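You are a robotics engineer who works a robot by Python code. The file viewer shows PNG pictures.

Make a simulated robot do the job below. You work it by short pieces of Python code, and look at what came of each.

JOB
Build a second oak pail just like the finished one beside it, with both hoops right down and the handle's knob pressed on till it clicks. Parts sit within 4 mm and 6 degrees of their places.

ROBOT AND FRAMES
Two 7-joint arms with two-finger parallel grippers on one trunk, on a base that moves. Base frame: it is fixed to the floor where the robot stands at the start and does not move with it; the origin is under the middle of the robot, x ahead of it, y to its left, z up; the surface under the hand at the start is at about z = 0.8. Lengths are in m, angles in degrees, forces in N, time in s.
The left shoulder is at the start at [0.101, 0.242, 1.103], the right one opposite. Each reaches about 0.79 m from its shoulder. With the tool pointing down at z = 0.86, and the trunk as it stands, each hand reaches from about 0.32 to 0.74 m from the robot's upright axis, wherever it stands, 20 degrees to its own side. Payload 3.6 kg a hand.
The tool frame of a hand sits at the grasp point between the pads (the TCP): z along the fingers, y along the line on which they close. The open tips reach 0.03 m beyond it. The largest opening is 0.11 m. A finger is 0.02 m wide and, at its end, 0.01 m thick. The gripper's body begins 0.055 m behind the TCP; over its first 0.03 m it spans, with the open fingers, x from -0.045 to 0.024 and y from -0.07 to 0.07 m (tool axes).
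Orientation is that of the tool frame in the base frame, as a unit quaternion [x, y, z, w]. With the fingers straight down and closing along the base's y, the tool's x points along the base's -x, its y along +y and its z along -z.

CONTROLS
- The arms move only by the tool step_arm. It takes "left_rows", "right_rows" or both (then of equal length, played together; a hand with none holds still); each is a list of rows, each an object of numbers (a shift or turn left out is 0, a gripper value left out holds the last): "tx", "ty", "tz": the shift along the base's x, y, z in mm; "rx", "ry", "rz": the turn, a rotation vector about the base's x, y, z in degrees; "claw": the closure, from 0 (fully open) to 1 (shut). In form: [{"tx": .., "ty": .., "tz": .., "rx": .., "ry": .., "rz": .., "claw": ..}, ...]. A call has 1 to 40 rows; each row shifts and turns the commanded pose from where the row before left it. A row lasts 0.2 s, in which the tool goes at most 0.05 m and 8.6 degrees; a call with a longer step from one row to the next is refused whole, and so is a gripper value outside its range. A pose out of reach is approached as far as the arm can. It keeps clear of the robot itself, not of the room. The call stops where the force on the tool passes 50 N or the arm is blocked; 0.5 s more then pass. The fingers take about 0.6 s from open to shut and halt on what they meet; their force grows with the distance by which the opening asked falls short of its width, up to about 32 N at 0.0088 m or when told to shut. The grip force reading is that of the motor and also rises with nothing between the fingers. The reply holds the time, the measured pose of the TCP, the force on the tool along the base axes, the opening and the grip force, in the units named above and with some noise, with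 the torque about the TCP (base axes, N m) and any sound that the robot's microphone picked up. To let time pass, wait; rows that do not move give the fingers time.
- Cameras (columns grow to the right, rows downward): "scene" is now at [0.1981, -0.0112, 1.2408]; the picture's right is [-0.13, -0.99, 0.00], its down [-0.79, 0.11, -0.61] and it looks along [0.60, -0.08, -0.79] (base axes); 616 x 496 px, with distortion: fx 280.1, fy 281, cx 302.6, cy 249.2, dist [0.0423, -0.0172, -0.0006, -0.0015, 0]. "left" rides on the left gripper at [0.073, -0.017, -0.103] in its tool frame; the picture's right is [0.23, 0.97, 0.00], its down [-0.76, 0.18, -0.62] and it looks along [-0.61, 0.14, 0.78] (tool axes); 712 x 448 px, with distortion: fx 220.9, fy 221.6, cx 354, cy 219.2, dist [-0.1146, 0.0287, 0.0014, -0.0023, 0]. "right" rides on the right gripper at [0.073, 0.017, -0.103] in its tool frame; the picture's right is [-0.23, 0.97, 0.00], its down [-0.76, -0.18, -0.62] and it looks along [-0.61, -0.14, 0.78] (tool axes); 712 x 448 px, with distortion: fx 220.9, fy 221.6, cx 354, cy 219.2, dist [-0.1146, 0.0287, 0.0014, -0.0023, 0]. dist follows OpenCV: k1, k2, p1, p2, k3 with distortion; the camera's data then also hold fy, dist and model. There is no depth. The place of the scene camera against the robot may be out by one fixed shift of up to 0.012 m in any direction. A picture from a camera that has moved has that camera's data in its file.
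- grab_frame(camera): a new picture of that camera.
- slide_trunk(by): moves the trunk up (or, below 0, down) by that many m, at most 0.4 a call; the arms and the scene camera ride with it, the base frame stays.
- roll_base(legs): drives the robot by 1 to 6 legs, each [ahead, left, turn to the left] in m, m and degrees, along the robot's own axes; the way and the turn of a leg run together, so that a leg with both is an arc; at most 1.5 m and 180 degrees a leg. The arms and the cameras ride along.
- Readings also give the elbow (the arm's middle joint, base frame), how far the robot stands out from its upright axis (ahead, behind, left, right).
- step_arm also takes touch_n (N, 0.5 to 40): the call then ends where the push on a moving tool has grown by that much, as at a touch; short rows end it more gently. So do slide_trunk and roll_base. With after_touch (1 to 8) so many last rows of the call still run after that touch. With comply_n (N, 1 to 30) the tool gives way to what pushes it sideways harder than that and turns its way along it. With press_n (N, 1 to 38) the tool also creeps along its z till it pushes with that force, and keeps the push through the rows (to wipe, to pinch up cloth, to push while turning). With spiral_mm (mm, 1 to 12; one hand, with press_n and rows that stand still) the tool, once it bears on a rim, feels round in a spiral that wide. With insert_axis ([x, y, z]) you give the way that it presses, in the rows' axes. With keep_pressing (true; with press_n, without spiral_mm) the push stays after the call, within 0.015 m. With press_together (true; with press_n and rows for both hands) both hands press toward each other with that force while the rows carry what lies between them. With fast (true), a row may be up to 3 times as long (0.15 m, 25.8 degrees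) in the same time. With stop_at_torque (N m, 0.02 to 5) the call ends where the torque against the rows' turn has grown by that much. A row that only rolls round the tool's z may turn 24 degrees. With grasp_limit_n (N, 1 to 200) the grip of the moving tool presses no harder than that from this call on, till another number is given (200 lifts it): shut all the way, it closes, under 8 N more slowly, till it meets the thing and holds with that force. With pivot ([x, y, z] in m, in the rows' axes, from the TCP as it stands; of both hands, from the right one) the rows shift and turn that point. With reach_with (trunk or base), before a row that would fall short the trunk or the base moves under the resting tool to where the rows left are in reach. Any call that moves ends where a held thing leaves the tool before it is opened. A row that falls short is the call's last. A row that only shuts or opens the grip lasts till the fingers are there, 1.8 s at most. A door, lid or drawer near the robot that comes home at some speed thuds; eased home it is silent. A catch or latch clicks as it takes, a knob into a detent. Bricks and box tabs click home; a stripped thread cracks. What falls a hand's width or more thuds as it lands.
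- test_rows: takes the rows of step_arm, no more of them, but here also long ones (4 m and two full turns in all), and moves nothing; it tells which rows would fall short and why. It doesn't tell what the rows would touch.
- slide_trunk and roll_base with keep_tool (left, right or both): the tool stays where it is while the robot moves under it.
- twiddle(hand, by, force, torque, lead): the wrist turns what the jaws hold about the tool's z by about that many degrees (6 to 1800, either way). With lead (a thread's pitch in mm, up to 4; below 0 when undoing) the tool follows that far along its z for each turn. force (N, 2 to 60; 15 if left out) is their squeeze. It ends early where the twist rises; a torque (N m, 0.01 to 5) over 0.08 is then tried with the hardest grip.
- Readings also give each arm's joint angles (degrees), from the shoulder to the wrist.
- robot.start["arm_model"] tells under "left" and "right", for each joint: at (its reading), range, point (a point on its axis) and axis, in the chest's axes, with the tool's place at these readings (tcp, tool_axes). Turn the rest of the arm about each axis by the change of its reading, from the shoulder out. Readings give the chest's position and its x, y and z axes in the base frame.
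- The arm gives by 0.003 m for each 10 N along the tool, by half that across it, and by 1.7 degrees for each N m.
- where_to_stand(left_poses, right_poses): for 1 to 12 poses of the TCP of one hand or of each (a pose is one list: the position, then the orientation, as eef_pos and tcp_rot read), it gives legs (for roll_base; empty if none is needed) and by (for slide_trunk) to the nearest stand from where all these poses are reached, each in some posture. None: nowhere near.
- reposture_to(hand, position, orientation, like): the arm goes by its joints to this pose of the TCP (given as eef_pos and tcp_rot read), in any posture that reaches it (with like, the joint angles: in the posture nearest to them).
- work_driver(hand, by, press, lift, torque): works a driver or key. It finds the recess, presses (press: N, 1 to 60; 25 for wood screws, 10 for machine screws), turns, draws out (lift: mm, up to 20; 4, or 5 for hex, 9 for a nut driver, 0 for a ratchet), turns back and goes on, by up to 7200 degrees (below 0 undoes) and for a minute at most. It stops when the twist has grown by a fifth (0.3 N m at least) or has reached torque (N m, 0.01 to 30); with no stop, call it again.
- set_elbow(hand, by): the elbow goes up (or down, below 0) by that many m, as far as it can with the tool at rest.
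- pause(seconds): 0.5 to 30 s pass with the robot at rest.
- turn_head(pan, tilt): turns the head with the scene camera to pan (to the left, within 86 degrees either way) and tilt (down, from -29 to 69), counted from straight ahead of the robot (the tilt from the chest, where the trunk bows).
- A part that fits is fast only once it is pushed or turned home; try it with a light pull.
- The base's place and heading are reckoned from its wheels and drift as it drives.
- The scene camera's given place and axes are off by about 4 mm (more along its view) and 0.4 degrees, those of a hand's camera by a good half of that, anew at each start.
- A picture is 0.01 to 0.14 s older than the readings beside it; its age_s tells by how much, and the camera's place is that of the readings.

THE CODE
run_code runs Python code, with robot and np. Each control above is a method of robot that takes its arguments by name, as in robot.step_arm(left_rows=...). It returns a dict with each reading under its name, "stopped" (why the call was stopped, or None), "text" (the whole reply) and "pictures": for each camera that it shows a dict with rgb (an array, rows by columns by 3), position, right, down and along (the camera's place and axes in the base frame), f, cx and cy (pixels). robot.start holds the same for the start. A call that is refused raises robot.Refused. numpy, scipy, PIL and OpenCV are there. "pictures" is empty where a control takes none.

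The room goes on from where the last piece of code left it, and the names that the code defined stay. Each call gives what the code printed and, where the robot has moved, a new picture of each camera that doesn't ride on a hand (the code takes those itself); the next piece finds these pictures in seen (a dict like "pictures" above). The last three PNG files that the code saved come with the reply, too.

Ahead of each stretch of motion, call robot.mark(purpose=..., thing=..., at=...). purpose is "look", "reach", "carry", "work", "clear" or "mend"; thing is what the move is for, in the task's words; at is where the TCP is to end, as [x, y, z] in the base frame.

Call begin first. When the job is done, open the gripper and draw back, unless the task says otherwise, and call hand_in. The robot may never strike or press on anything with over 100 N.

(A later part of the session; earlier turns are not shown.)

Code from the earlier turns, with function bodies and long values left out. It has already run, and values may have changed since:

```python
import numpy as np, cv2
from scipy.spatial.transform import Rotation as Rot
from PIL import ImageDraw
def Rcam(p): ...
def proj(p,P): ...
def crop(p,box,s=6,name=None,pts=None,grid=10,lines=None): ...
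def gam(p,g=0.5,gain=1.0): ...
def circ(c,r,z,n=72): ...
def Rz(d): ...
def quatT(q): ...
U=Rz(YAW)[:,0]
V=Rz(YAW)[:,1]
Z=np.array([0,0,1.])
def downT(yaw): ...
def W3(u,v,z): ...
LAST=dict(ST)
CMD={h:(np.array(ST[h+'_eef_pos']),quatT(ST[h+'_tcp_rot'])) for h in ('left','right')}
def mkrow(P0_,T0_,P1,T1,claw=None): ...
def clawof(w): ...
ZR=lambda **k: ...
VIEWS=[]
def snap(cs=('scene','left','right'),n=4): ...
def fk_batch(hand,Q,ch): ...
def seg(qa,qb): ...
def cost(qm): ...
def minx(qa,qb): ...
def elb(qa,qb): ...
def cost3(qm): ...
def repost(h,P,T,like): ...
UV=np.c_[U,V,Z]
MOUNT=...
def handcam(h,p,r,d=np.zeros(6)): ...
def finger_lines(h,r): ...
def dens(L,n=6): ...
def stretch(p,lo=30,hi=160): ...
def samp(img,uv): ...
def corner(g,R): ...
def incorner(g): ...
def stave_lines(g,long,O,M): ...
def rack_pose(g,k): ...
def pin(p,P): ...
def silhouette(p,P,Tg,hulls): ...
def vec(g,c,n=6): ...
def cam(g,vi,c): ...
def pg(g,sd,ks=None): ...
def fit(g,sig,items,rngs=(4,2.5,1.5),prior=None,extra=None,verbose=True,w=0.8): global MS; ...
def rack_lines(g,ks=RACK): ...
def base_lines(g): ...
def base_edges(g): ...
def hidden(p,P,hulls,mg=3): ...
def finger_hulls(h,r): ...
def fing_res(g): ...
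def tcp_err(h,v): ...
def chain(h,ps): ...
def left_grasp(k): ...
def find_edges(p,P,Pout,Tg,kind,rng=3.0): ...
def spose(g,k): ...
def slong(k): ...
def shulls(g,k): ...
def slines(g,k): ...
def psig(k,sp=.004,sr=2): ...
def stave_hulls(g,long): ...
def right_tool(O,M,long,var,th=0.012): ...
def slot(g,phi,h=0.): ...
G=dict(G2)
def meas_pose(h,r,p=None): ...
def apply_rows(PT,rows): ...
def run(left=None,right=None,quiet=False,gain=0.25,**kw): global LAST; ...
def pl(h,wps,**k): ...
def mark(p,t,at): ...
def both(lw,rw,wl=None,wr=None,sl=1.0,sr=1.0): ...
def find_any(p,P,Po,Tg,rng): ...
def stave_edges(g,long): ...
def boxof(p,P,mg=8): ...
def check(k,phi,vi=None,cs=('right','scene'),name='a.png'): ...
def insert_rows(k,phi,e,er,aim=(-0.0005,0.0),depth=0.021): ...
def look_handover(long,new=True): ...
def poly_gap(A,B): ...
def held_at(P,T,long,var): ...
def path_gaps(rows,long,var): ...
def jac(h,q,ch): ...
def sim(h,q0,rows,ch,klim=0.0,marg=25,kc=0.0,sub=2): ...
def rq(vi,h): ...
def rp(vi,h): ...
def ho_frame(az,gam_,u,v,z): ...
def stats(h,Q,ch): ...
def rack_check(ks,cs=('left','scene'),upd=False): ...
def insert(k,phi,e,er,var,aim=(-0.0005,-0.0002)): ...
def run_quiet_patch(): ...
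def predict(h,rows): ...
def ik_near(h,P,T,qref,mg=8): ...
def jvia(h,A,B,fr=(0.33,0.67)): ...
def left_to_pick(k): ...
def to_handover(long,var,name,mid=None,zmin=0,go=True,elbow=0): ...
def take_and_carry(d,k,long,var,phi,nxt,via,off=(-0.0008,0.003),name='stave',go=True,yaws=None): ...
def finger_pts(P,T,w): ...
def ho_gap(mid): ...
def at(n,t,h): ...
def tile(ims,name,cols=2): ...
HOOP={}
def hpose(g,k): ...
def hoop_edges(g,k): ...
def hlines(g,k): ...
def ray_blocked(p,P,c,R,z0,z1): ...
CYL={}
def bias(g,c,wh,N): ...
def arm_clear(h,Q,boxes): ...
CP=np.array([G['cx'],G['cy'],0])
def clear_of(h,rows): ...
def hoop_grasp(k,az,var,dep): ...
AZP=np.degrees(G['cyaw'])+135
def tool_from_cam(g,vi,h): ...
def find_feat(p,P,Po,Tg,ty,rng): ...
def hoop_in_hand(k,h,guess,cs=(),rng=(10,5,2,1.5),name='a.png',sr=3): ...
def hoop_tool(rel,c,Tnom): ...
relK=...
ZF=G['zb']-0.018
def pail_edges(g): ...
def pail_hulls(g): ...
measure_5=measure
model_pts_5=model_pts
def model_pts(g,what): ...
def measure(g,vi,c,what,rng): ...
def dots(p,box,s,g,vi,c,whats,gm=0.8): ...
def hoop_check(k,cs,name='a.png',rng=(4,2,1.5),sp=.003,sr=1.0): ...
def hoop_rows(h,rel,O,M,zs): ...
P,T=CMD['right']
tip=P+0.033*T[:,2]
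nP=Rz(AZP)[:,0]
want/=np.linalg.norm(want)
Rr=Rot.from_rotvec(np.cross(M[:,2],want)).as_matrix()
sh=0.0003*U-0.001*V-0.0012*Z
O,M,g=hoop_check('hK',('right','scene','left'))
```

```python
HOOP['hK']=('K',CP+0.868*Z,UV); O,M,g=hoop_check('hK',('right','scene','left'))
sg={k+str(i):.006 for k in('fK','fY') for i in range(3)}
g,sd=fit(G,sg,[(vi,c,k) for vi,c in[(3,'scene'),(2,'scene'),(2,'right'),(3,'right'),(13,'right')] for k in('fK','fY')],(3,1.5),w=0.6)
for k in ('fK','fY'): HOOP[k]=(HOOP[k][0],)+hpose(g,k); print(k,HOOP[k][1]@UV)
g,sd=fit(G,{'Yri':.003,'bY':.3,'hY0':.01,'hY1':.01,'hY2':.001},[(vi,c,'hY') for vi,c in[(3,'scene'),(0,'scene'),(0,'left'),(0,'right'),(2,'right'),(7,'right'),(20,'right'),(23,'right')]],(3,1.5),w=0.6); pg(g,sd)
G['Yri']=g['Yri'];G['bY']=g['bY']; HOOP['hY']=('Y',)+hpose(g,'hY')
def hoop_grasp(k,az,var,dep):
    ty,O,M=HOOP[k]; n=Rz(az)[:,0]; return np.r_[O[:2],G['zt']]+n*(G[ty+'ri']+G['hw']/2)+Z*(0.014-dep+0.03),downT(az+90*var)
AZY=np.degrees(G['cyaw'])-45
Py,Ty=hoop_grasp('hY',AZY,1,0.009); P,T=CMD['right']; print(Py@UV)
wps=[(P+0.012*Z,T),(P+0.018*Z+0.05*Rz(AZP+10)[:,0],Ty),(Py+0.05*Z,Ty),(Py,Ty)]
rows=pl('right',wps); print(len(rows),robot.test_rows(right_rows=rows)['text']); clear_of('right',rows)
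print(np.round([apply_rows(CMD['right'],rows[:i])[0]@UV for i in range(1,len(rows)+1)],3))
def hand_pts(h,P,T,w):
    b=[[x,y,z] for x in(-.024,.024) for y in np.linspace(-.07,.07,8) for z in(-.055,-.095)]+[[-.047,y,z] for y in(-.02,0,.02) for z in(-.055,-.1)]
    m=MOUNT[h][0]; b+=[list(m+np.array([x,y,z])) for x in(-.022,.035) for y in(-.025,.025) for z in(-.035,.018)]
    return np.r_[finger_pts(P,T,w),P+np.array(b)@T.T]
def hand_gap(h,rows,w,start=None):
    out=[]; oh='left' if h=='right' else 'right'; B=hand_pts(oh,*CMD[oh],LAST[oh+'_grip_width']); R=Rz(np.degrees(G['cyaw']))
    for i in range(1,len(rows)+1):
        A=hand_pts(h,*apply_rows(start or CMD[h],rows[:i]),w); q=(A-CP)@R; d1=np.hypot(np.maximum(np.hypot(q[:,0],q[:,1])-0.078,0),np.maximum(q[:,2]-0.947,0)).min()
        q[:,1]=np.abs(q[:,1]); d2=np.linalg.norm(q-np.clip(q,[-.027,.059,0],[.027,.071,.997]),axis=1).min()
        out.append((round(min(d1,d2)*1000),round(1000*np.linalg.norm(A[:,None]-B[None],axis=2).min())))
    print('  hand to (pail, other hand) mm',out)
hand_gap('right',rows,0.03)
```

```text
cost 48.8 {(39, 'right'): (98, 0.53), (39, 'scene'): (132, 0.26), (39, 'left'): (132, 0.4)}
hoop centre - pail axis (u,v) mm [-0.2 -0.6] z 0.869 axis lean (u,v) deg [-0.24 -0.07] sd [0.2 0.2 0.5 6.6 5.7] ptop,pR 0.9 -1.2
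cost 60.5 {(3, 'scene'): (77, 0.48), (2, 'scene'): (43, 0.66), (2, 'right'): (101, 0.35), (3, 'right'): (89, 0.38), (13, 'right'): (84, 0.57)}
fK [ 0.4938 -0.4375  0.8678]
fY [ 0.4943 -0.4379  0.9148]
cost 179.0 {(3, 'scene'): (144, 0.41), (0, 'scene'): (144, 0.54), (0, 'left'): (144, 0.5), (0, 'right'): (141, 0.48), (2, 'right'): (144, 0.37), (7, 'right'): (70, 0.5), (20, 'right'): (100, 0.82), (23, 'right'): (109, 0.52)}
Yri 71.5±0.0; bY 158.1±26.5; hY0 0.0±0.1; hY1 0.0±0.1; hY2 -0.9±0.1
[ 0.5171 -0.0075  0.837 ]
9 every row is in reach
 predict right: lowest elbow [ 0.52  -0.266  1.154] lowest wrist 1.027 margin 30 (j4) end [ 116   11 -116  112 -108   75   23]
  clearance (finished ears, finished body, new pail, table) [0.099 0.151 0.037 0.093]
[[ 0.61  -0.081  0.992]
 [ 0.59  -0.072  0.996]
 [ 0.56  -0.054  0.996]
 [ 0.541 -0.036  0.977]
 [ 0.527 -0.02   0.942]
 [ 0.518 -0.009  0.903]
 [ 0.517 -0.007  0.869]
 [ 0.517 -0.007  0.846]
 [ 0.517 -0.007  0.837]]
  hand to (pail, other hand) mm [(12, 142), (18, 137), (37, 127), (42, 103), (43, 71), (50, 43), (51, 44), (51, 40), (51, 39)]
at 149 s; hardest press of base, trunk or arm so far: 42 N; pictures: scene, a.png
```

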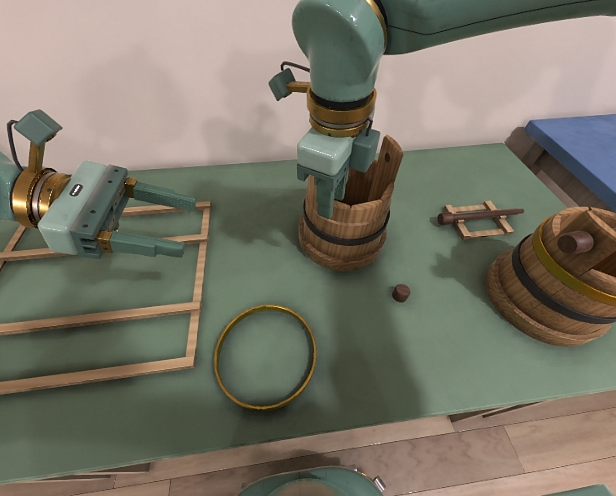

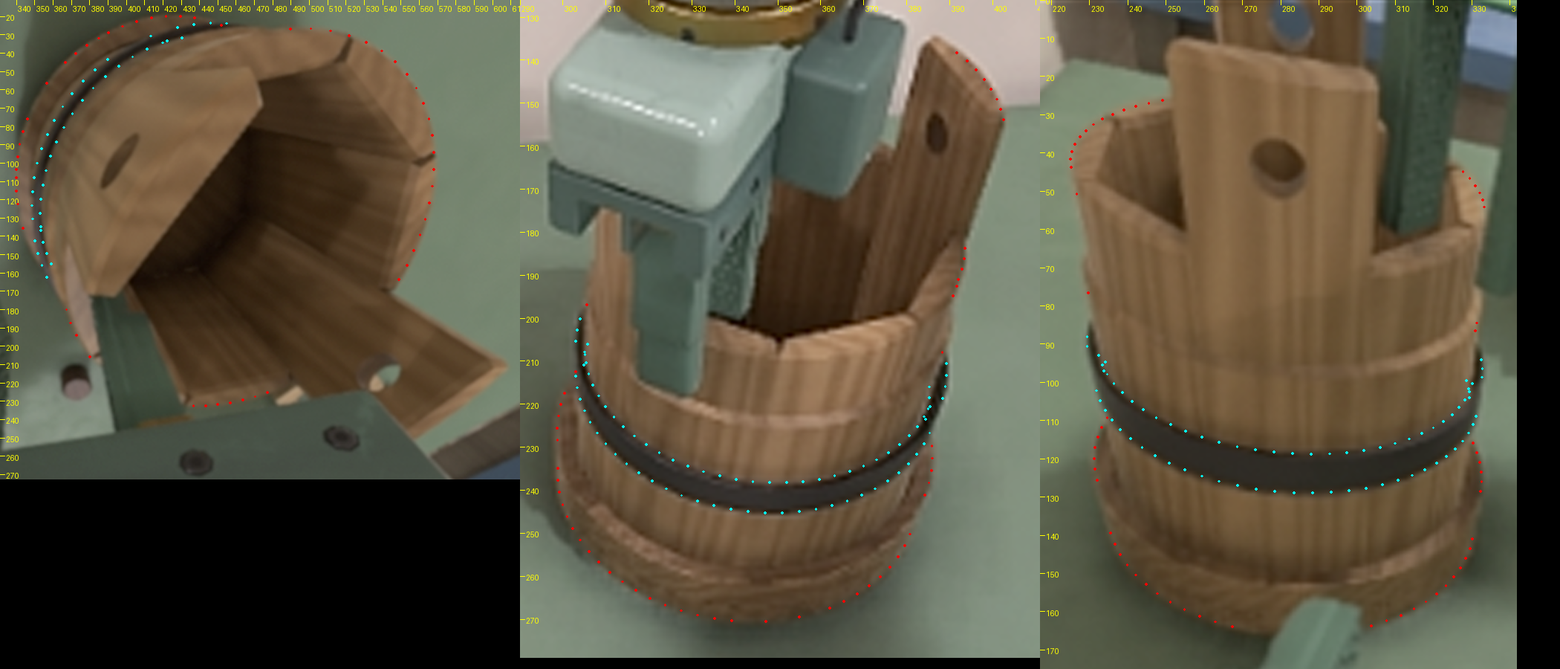

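```python
mark('reach','brass hoop',Py)
r=run(right=rows); snap(); vi=len(VIEWS)-1
sg={'hY0':.002,'hY1':.002,'hY2':.001,'hY3':.002,'hY4':.002,'Yri':.002,'bY':.3}; sg.update(psig(f'v{vi}right',.0015,.15)); sg.update(psig(f'v{vi}scene',.001,.1))
g,sd=fit(G,sg,[(vi,'right','hY'),(vi,'scene','hY'),(3,'scene','hY'),(0,'right','hY')],(10,5,2,1.5),w=0.6); pg(g,sd,['Yri','bY'])
P,T=tool_from_cam(g,vi,'right'); O,M=hpose(g,'hY'); dk=T.T@(O-P); print('hoop centre (lower face) in tool',dk*1000)
crop(gam(cam(g,vi,'right'),0.7),(50,0,512,290),3,'a.png',lines=hlines(g,'hY'),grid=20)
```

```text
t 151.4 rows 9 stopped: None
 right uvz [ 0.5162 -0.0069  0.8358] err [-0.9  0.6 -1.3] [-0.01  0.02 -0.11] F [0.  0.4 0.2] Tq [ 0.01 -0.02  0.01] w 0.0306 gf 0.2 q [ 115   11 -116  112 -109   76   23]
cost 59.7 {(40, 'right'): (92, 0.35), (40, 'scene'): (109, 0.38), (3, 'scene'): (144, 0.41), (0, 'right'): (141, 0.4)}
Yri 71.6±0.1; bY 75.4±35.1
hoop centre (lower face) in tool [  0.0261 -73.136   34.7476]
at 151 s; hardest press of base, trunk or arm so far: 42 N; pictures: scene, a.png
```

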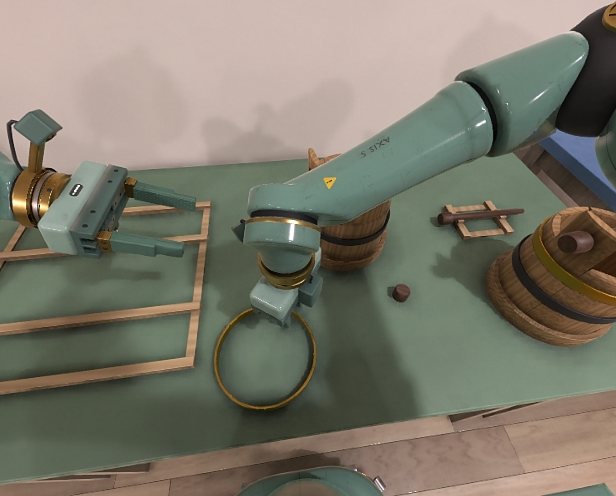

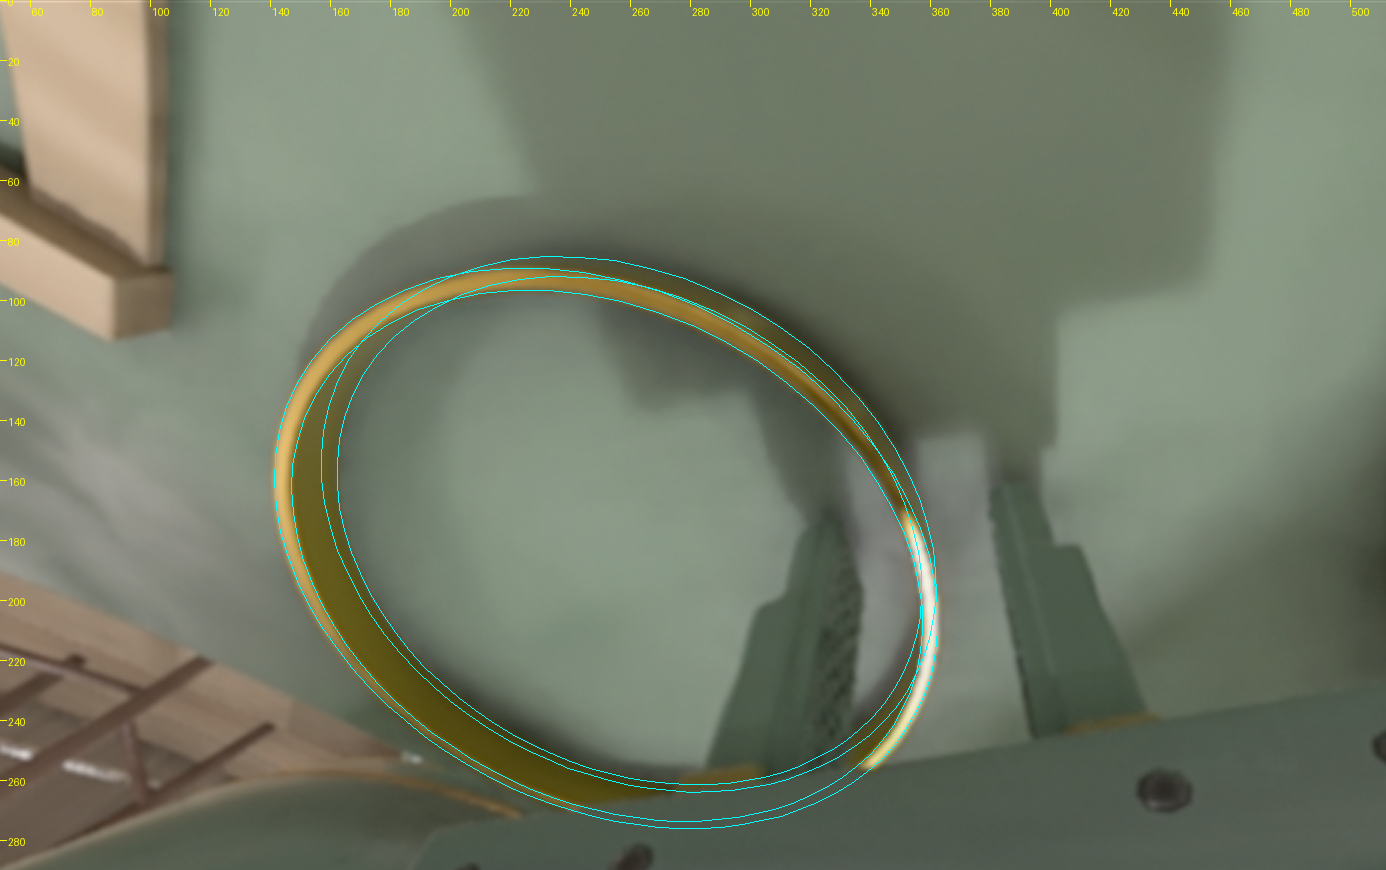

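```python
G['Yri']=g['Yri']; G['bY']=0.1
r=run(right=[ZR(claw=1)]); assert 0.001<r['right_grip_width']<0.005
relY=(np.array([0,-0.0728,0.0362]),Rot.from_euler('x',-1.2,degrees=True).as_matrix()@np.diag([1.,-1,-1])); print(relY[1][:,2])
Pa,Ta=hoop_tool(relY,CP+1.007*Z,Ty); P,T=CMD['right']; nY=Rz(AZY)[:,0]
wps=[(P+0.03*Z,T),(P+0.15*Z+0.02*nY,Ta),(np.r_[(P+0.10*nY)[:2],1.058],Ta),(Pa+0.013*Z-0.02*nY,Ta),(Pa,Ta)]
rows=pl('right',wps,speed=0.8); t=robot.test_rows(right_rows=rows)['text']; print(t); c=clear_of('right',rows); hand_gap('right',rows,0.003)
if 'every' in t and c>0.02:
    mark('carry','brass hoop',Pa-0.064*Z)
    r=run(right=rows); snap(); relY=hoop_in_hand('hY','right',relY,rng=(8,4,2,1.5))
    O,M,g=hoop_check('hY',('right','scene','left'))
```

```text
t 152.0 rows 1 stopped: None
 right uvz [ 0.5167 -0.0069  0.8361] err [-0.2  0.5 -0.6] [ 0.01  0.04 -0.04] F [-0.5 -0.  -0.6] Tq [-0.03  0.03  0.08] w 0.0035 gf 32.1 q [ 115   11 -116  112 -109   76   22]
   right_mean force : [0.09, -0.44, 0.15]
[ 0.     -0.0209 -0.9998]
every row is in reach
 predict right: lowest elbow [ 0.521 -0.267  1.151] lowest wrist 1.026 margin 29 (j3) end [ 132   21 -118   64  -92  106  -52]
  clearance (finished ears, finished body, new pail, table) [0.096 0.149 0.036 0.092]
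  hand to (pail, other hand) mm [(51, 40), (51, 42), (50, 46), (49, 69), (51, 95), (66, 118), (68, 127), (47, 148), (35, 169), (32, 189), (41, 212), (44, 229), (31, 247), (24, 255), (20, 257)]
t 155.5 rows 15 stopped: None
 right uvz [ 0.7329 -0.1713  1.0421] err [ 0.3 -0.1  0.4] [-0.24 -0.18  0.08] F [ 0.1  0.1 -2.5] Tq [-0.06 -0.14 -0.02] w 0.0035 gf 31.6 q [ 132   21 -118   64  -92  107  -52]
cost 9.7 {(41, 'right'): (78, 0.4)}
in tool: centre [  0.5 -72.3  36.6] axis [ 0.     -0.0076 -0.9999] tilt 0.8 sd [0.1 0.5 0.6 5.  4. ]
cost 46.5 {(41, 'right'): (140, 0.42), (41, 'scene'): (209, 0.31), (41, 'left'): (82, 0.32)}
hoop centre - pail axis (u,v) mm [ 0.6 -1.5] z 1.0072 axis lean (u,v) deg [0.52 0.25] sd [0.2 0.2 0.4 2.1 2.1] ptop,pR 1.0 -0.9
at 156 s; hardest press of base, trunk or arm so far: 42 N; pictures: scene, a.png
```

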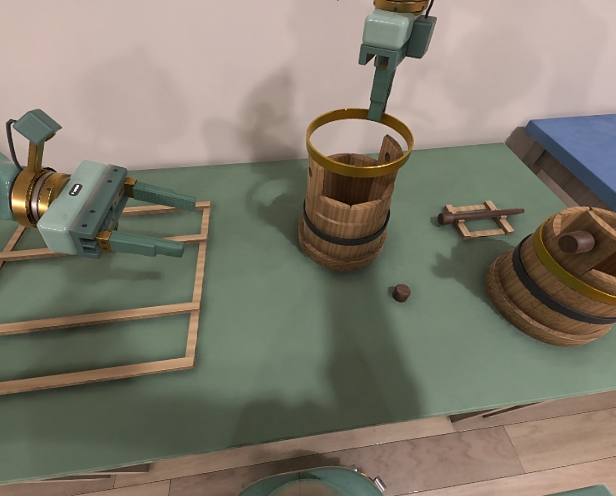

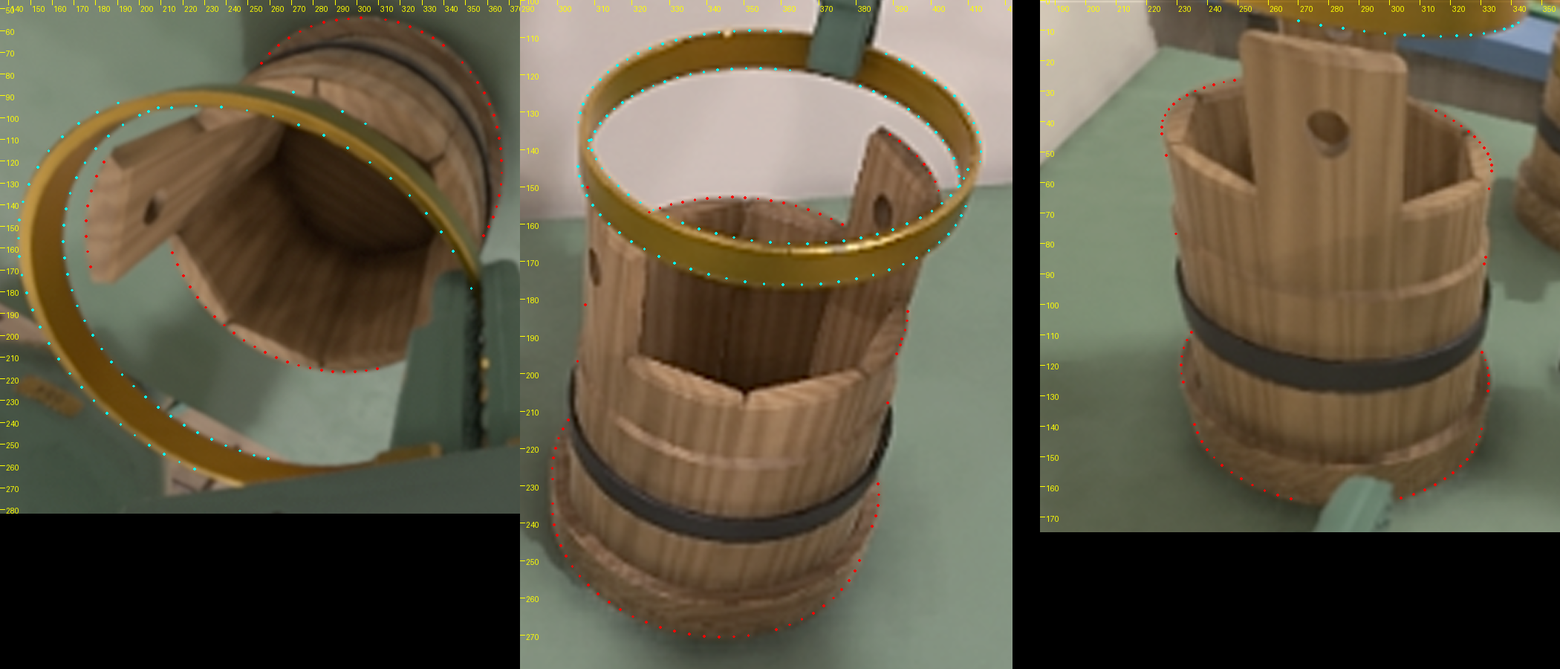

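```python
r=run(right=hoop_rows('right',relY,O+0.0006*V,M,[1.002,0.999,0.9965,0.994,0.99,0.982,0.968,0.955,0.950,0.9475,0.9455,0.9435,0.942]),touch_n=3)
snap(); HOOP['hY']=('Y',CP+(CMD['right'][0][2]-0.036)*Z,UV); O,M,g=hoop_check('hY',('right','scene','left'))
```

```text
t 159.3 rows 13 stopped: None
 right uvz [ 0.7318 -0.171   0.9764] err [ 0.  -0.5 -0.4] [ 0.13 -0.08  0.  ] F [ 0.6 -0.4 -1.7] Tq [-0.08 -0.15  0.02] w 0.0035 gf 31.7 q [ 125   24 -117   70  -94   98  -45]
cost 48.9 {(42, 'right'): (74, 0.51), (42, 'scene'): (145, 0.41), (42, 'left'): (119, 0.48)}
hoop centre - pail axis (u,v) mm [-0.1 -0.6] z 0.9425 axis lean (u,v) deg [-0.19 -0.58] sd [0.3 0.2 0.3 3.  2.4] ptop,pR 0.6 -0.2
at 159 s; hardest press of base, trunk or arm so far: 42 N; pictures: scene, a.png
```

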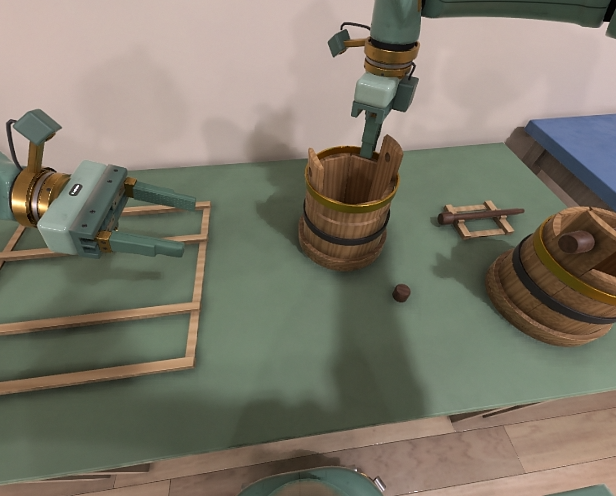

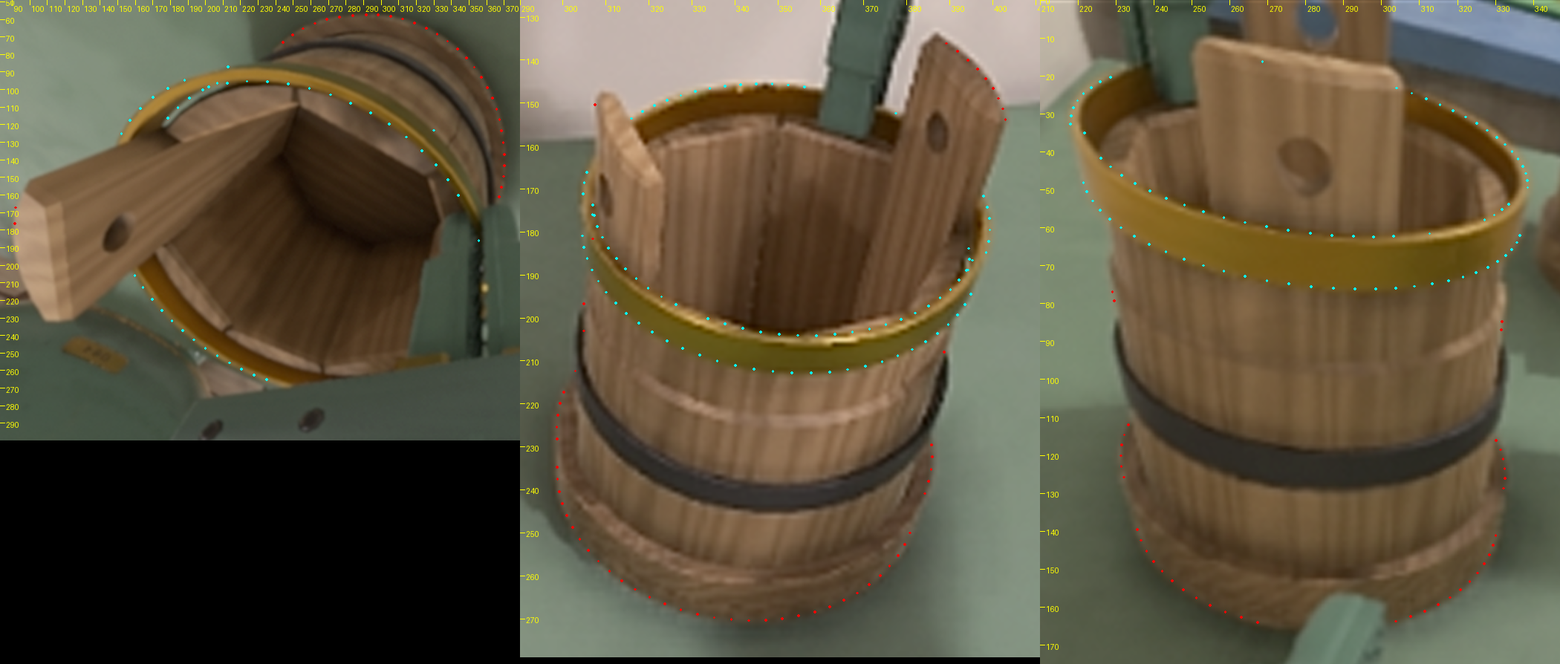

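```python
r=run(right=[ZR(claw=clawof(0.04))])
snap(); HOOP['hY']=('Y',CP+0.915*Z,UV); O,M,g=hoop_check('hY',('right','scene','left'))
O,M,g=hoop_check('hK',('right','scene','left'),name='b.png')
```

```text
t 159.8 rows 1 stopped: None
 right uvz [ 0.7316 -0.1708  0.9767] err [-0.2 -0.2 -0. ] [ 0.08 -0.05 -0.01] F [ 0.4 -0.5 -0.2] Tq [-0.04 -0.03 -0.01] w 0.0404 gf 0.2 q [ 125   24 -117   70  -94   98  -45]
   right_mean force : [0.3, -0.12, -0.41]
cost 53.7 {(43, 'right'): (88, 0.59), (43, 'scene'): (139, 0.34), (43, 'left'): (130, 0.42)}
hoop centre - pail axis (u,v) mm [-0.6 -0.3] z 0.9141 axis lean (u,v) deg [ 1.35 -0.59] sd [0.3 0.2 0.4 5.3 5.2] ptop,pR 1.0 -1.1
cost 42.9 {(43, 'right'): (96, 0.46), (43, 'scene'): (143, 0.28), (43, 'left'): (135, 0.35)}
hoop centre - pail axis (u,v) mm [-0.5 -0.4] z 0.8685 axis lean (u,v) deg [ 0.38 -0.57] sd [0.2 0.2 0.5 6.4 5.5] ptop,pR 0.8 -1.2
at 160 s; hardest press of base, trunk or arm so far: 42 N; pictures: scene, a.png, b.png
```

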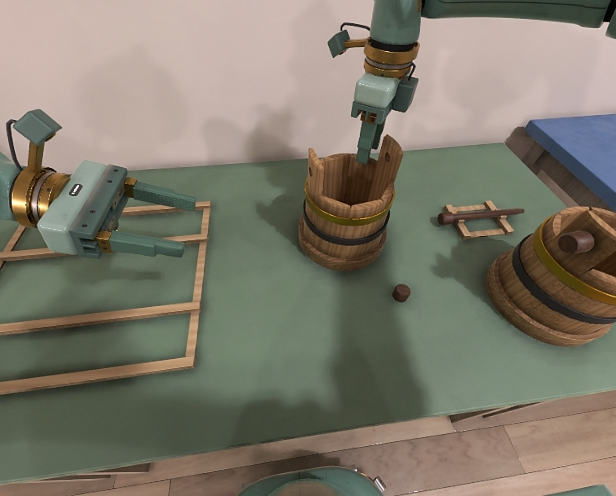

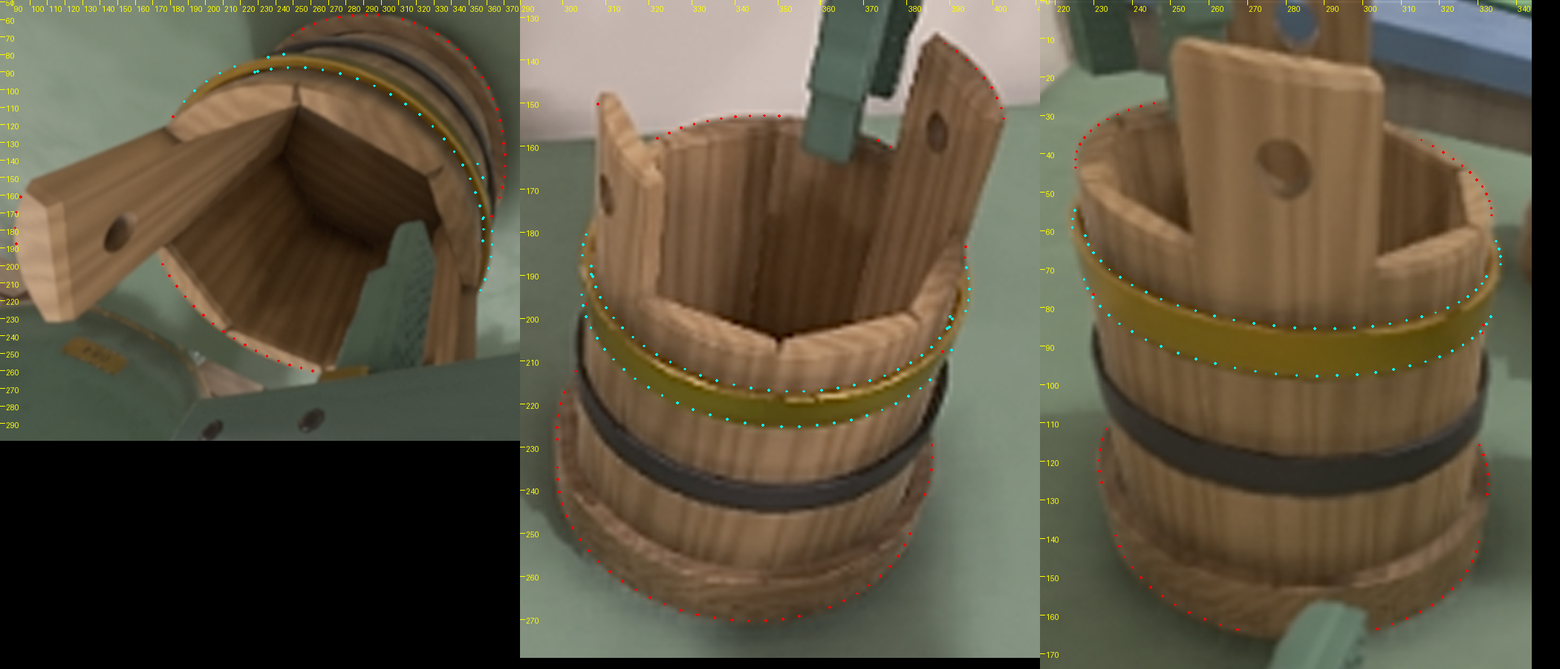

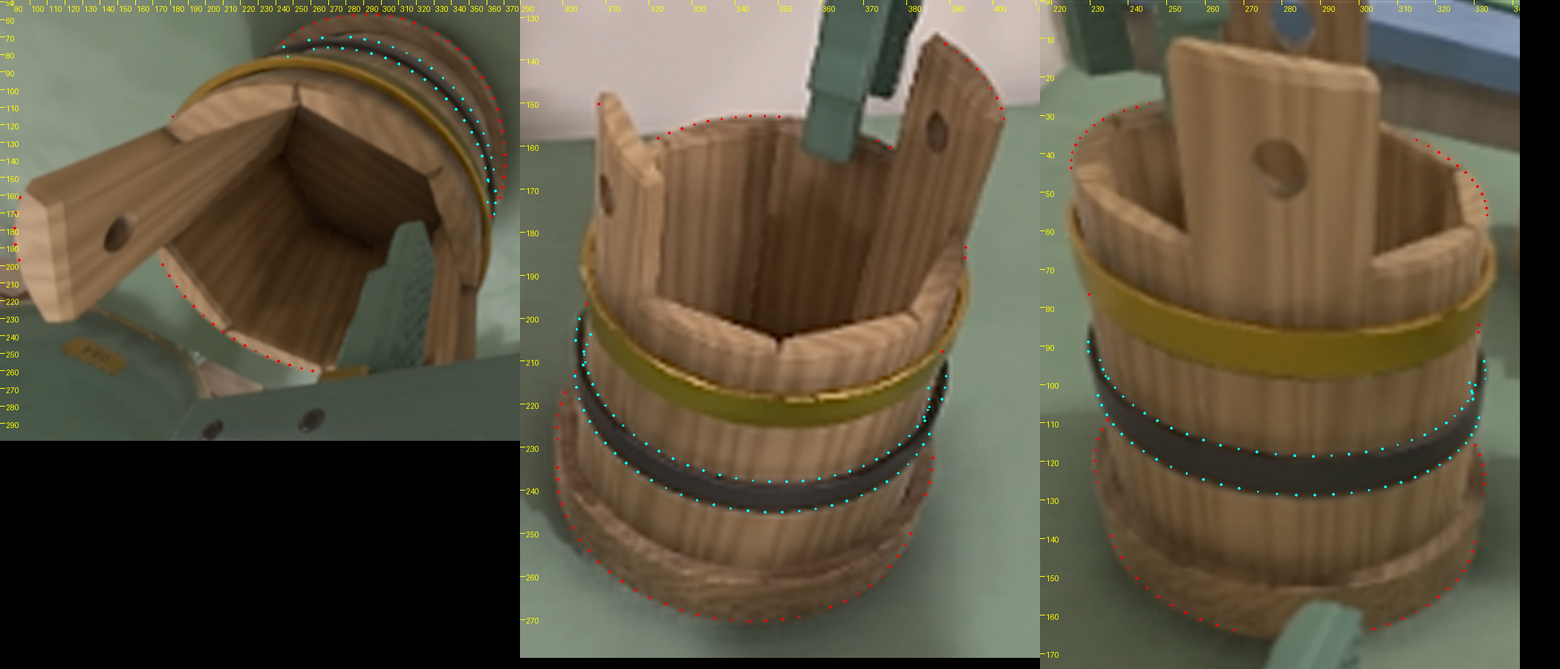

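```python
def zoom_at(vi,c,P,half,size=500,gm=0.7,lines=None,g=None):
    p=cam(g or G,vi,c); u,v=proj(p,P)[0]; d=np.linalg.norm(P-p['position']); hw=max(12,int(half/d*p['f']*1.3))
    return crop(gam(p,gm),(int(u-hw),int(v-hw),int(u+hw),int(v+hw)),size/(2*hw),lines=lines)
Hc=W3(0.672,-0.41,0.825)
for vi,v in enumerate(VIEWS):
    if 'right' in v: print(vi,proj(cam(G,vi,'right'),[W3(.672,-.33,.825),W3(.672,-.5,.825),W3(.485,-.52,.975),W3(.525,-.198,.82)]).round().tolist())
```

```text
0 [[339.0, 206.0], [257.0, 206.0], [147.0, 143.0], [415.0, 133.0]]
1 [[339.0, 205.0], [257.0, 205.0], [147.0, 142.0], [415.0, 133.0]]
2 [[225.0, 225.0], [169.0, 233.0], [-2.0, 212.0], [247.0, 158.0]]
3 [[266.0, 200.0], [211.0, 224.0], [61.0, 204.0], [278.0, 108.0]]
6 [[265.0, 200.0], [211.0, 224.0], [60.0, 204.0], [278.0, 108.0]]
7 [[203.0, 219.0], [150.0, 237.0], [-175.0, 223.0], [207.0, 133.0]]
8 [[457.0, 122.0], [571.0, 120.0], [594.0, 288.0], [364.0, 211.0]]
9 [[465.0, 125.0], [588.0, 122.0], [616.0, 303.0], [366.0, 220.0]]
10 [[190.0, 235.0], [134.0, 251.0], [-501.0, 267.0], [189.0, 143.0]]
11 [[415.0, 230.0], [469.0, 274.0], [413.0, 389.0], [291.0, 238.0]]
12 [[415.0, 238.0], [472.0, 282.0], [413.0, 402.0], [285.0, 246.0]]
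13 [[280.0, 256.0], [249.0, 287.0], [134.0, 316.0], [246.0, 179.0]]
14 [[146.0, 280.0], [45.0, 328.0], [-39206.0, 10069.0], [140.0, 169.0]]
15 [[327.0, 258.0], [338.0, 308.0], [239.0, 385.0], [215.0, 198.0]]
16 [[325.0, 270.0], [338.0, 319.0], [235.0, 401.0], [205.0, 210.0]]
17 [[145.0, 280.0], [43.0, 330.0], [-40144.0, 10313.0], [139.0, 170.0]]
18 [[236.0, 237.0], [206.0, 283.0], [-60.0, 346.0], [165.0, 108.0]]
19 [[228.0, 247.0], [199.0, 291.0], [-131.0, 379.0], [147.0, 112.0]]
20 [[78405.0, -51594.0], [-10000.0, -10000.0], [-10000.0, -10000.0], [620.0, 102.0]]
21 [[309.0, 224.0], [260.0, 276.0], [62.0, 322.0], [264.0, 75.0]]
22 [[306.0, 236.0], [255.0, 288.0], [21.0, 352.0], [254.0, 76.0]]
23 [[59518.0, -39189.0], [-10000.0, -10000.0], [-10000.0, -10000.0], [613.0, 103.0]]
24 [[402.0, 248.0], [397.0, 302.0], [302.0, 385.0], [297.0, 181.0]]
25 [[405.0, 258.0], [399.0, 313.0], [300.0, 402.0], [291.0, 190.0]]
26 [[83553.0, -55180.0], [-10000.0, -10000.0], [-10000.0, -10000.0], [619.0, 101.0]]
27 [[497.0, 216.0], [535.0, 263.0], [484.0, 382.0], [369.0, 226.0]]
28 [[506.0, 224.0], [544.0, 271.0], [491.0, 397.0], [369.0, 235.0]]
29 [[6960.0, -4779.0], [24172643.0, -12945774.0], [51494800.0, -3177906.0], [575.0, 96.0]]
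30 [[561.0, 101.0], [718.0, 83.0], [749.0, 279.0], [447.0, 195.0]]
31 [[551.0, 106.0], [698.0, 90.0], [746.0, 283.0], [440.0, 201.0]]
32 [[564.0, 109.0], [737.0, 87.0], [800.0, 304.0], [445.0, 207.0]]
33 [[564.0, 109.0], [737.0, 87.0], [800.0, 304.0], [445.0, 207.0]]
34 [[204.0, 223.0], [376.0, 308.0], [268.0, 524.0], [-14.0, 243.0]]
35 [[224.0, 198.0], [374.0, 283.0], [276.0, 472.0], [42.0, 216.0]]
36 [[482.0, 187.0], [519.0, 233.0], [475.0, 341.0], [369.0, 198.0]]
37 [[503.0, 212.0], [539.0, 259.0], [491.0, 378.0], [375.0, 223.0]]
38 [[497.0, 210.0], [533.0, 255.0], [490.0, 375.0], [372.0, 224.0]]
39 [[497.0, 208.0], [533.0, 253.0], [490.0, 373.0], [372.0, 223.0]]
40 [[729.0, 285.0], [740.0, 340.0], [717.0, 579.0], [503.0, 294.0]]
41 [[402.0, 204.0], [455.0, 249.0], [403.0, 352.0], [294.0, 212.0]]
42 [[410.0, 231.0], [467.0, 276.0], [409.0, 392.0], [286.0, 239.0]]
43 [[410.0, 231.0], [467.0, 276.0], [409.0, 391.0], [287.0, 238.0]]
at 160 s; hardest press of base, trunk or arm so far: 42 N; pictures: none, as the robot has not moved
```

```python
tile([crop(gam(cam(G,9,'right'),0.7),(450,85,610,160),9),crop(gam(cam(G,10,'right'),0.7),(120,220,210,265),15)],'a.png',1)
Kc=W3(.525,-.198,.815)
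tile([zoom_at(vi,c,Kc,0.025) for vi,c in[(43,'scene'),(14,'right'),(19,'right'),(22,'right'),(33,'right'),(9,'right')]],'b.png',3)
tile([crop(gam(cam(G,0,'right'),0.7),(130,110,320,190),7.5),crop(gam(cam(G,35,'right'),0.7),(190,160,330,275),6)],'c.png',1)
```

```text
at 160 s; hardest press of base, trunk or arm so far: 42 N; pictures: a.png, b.png, c.png
```

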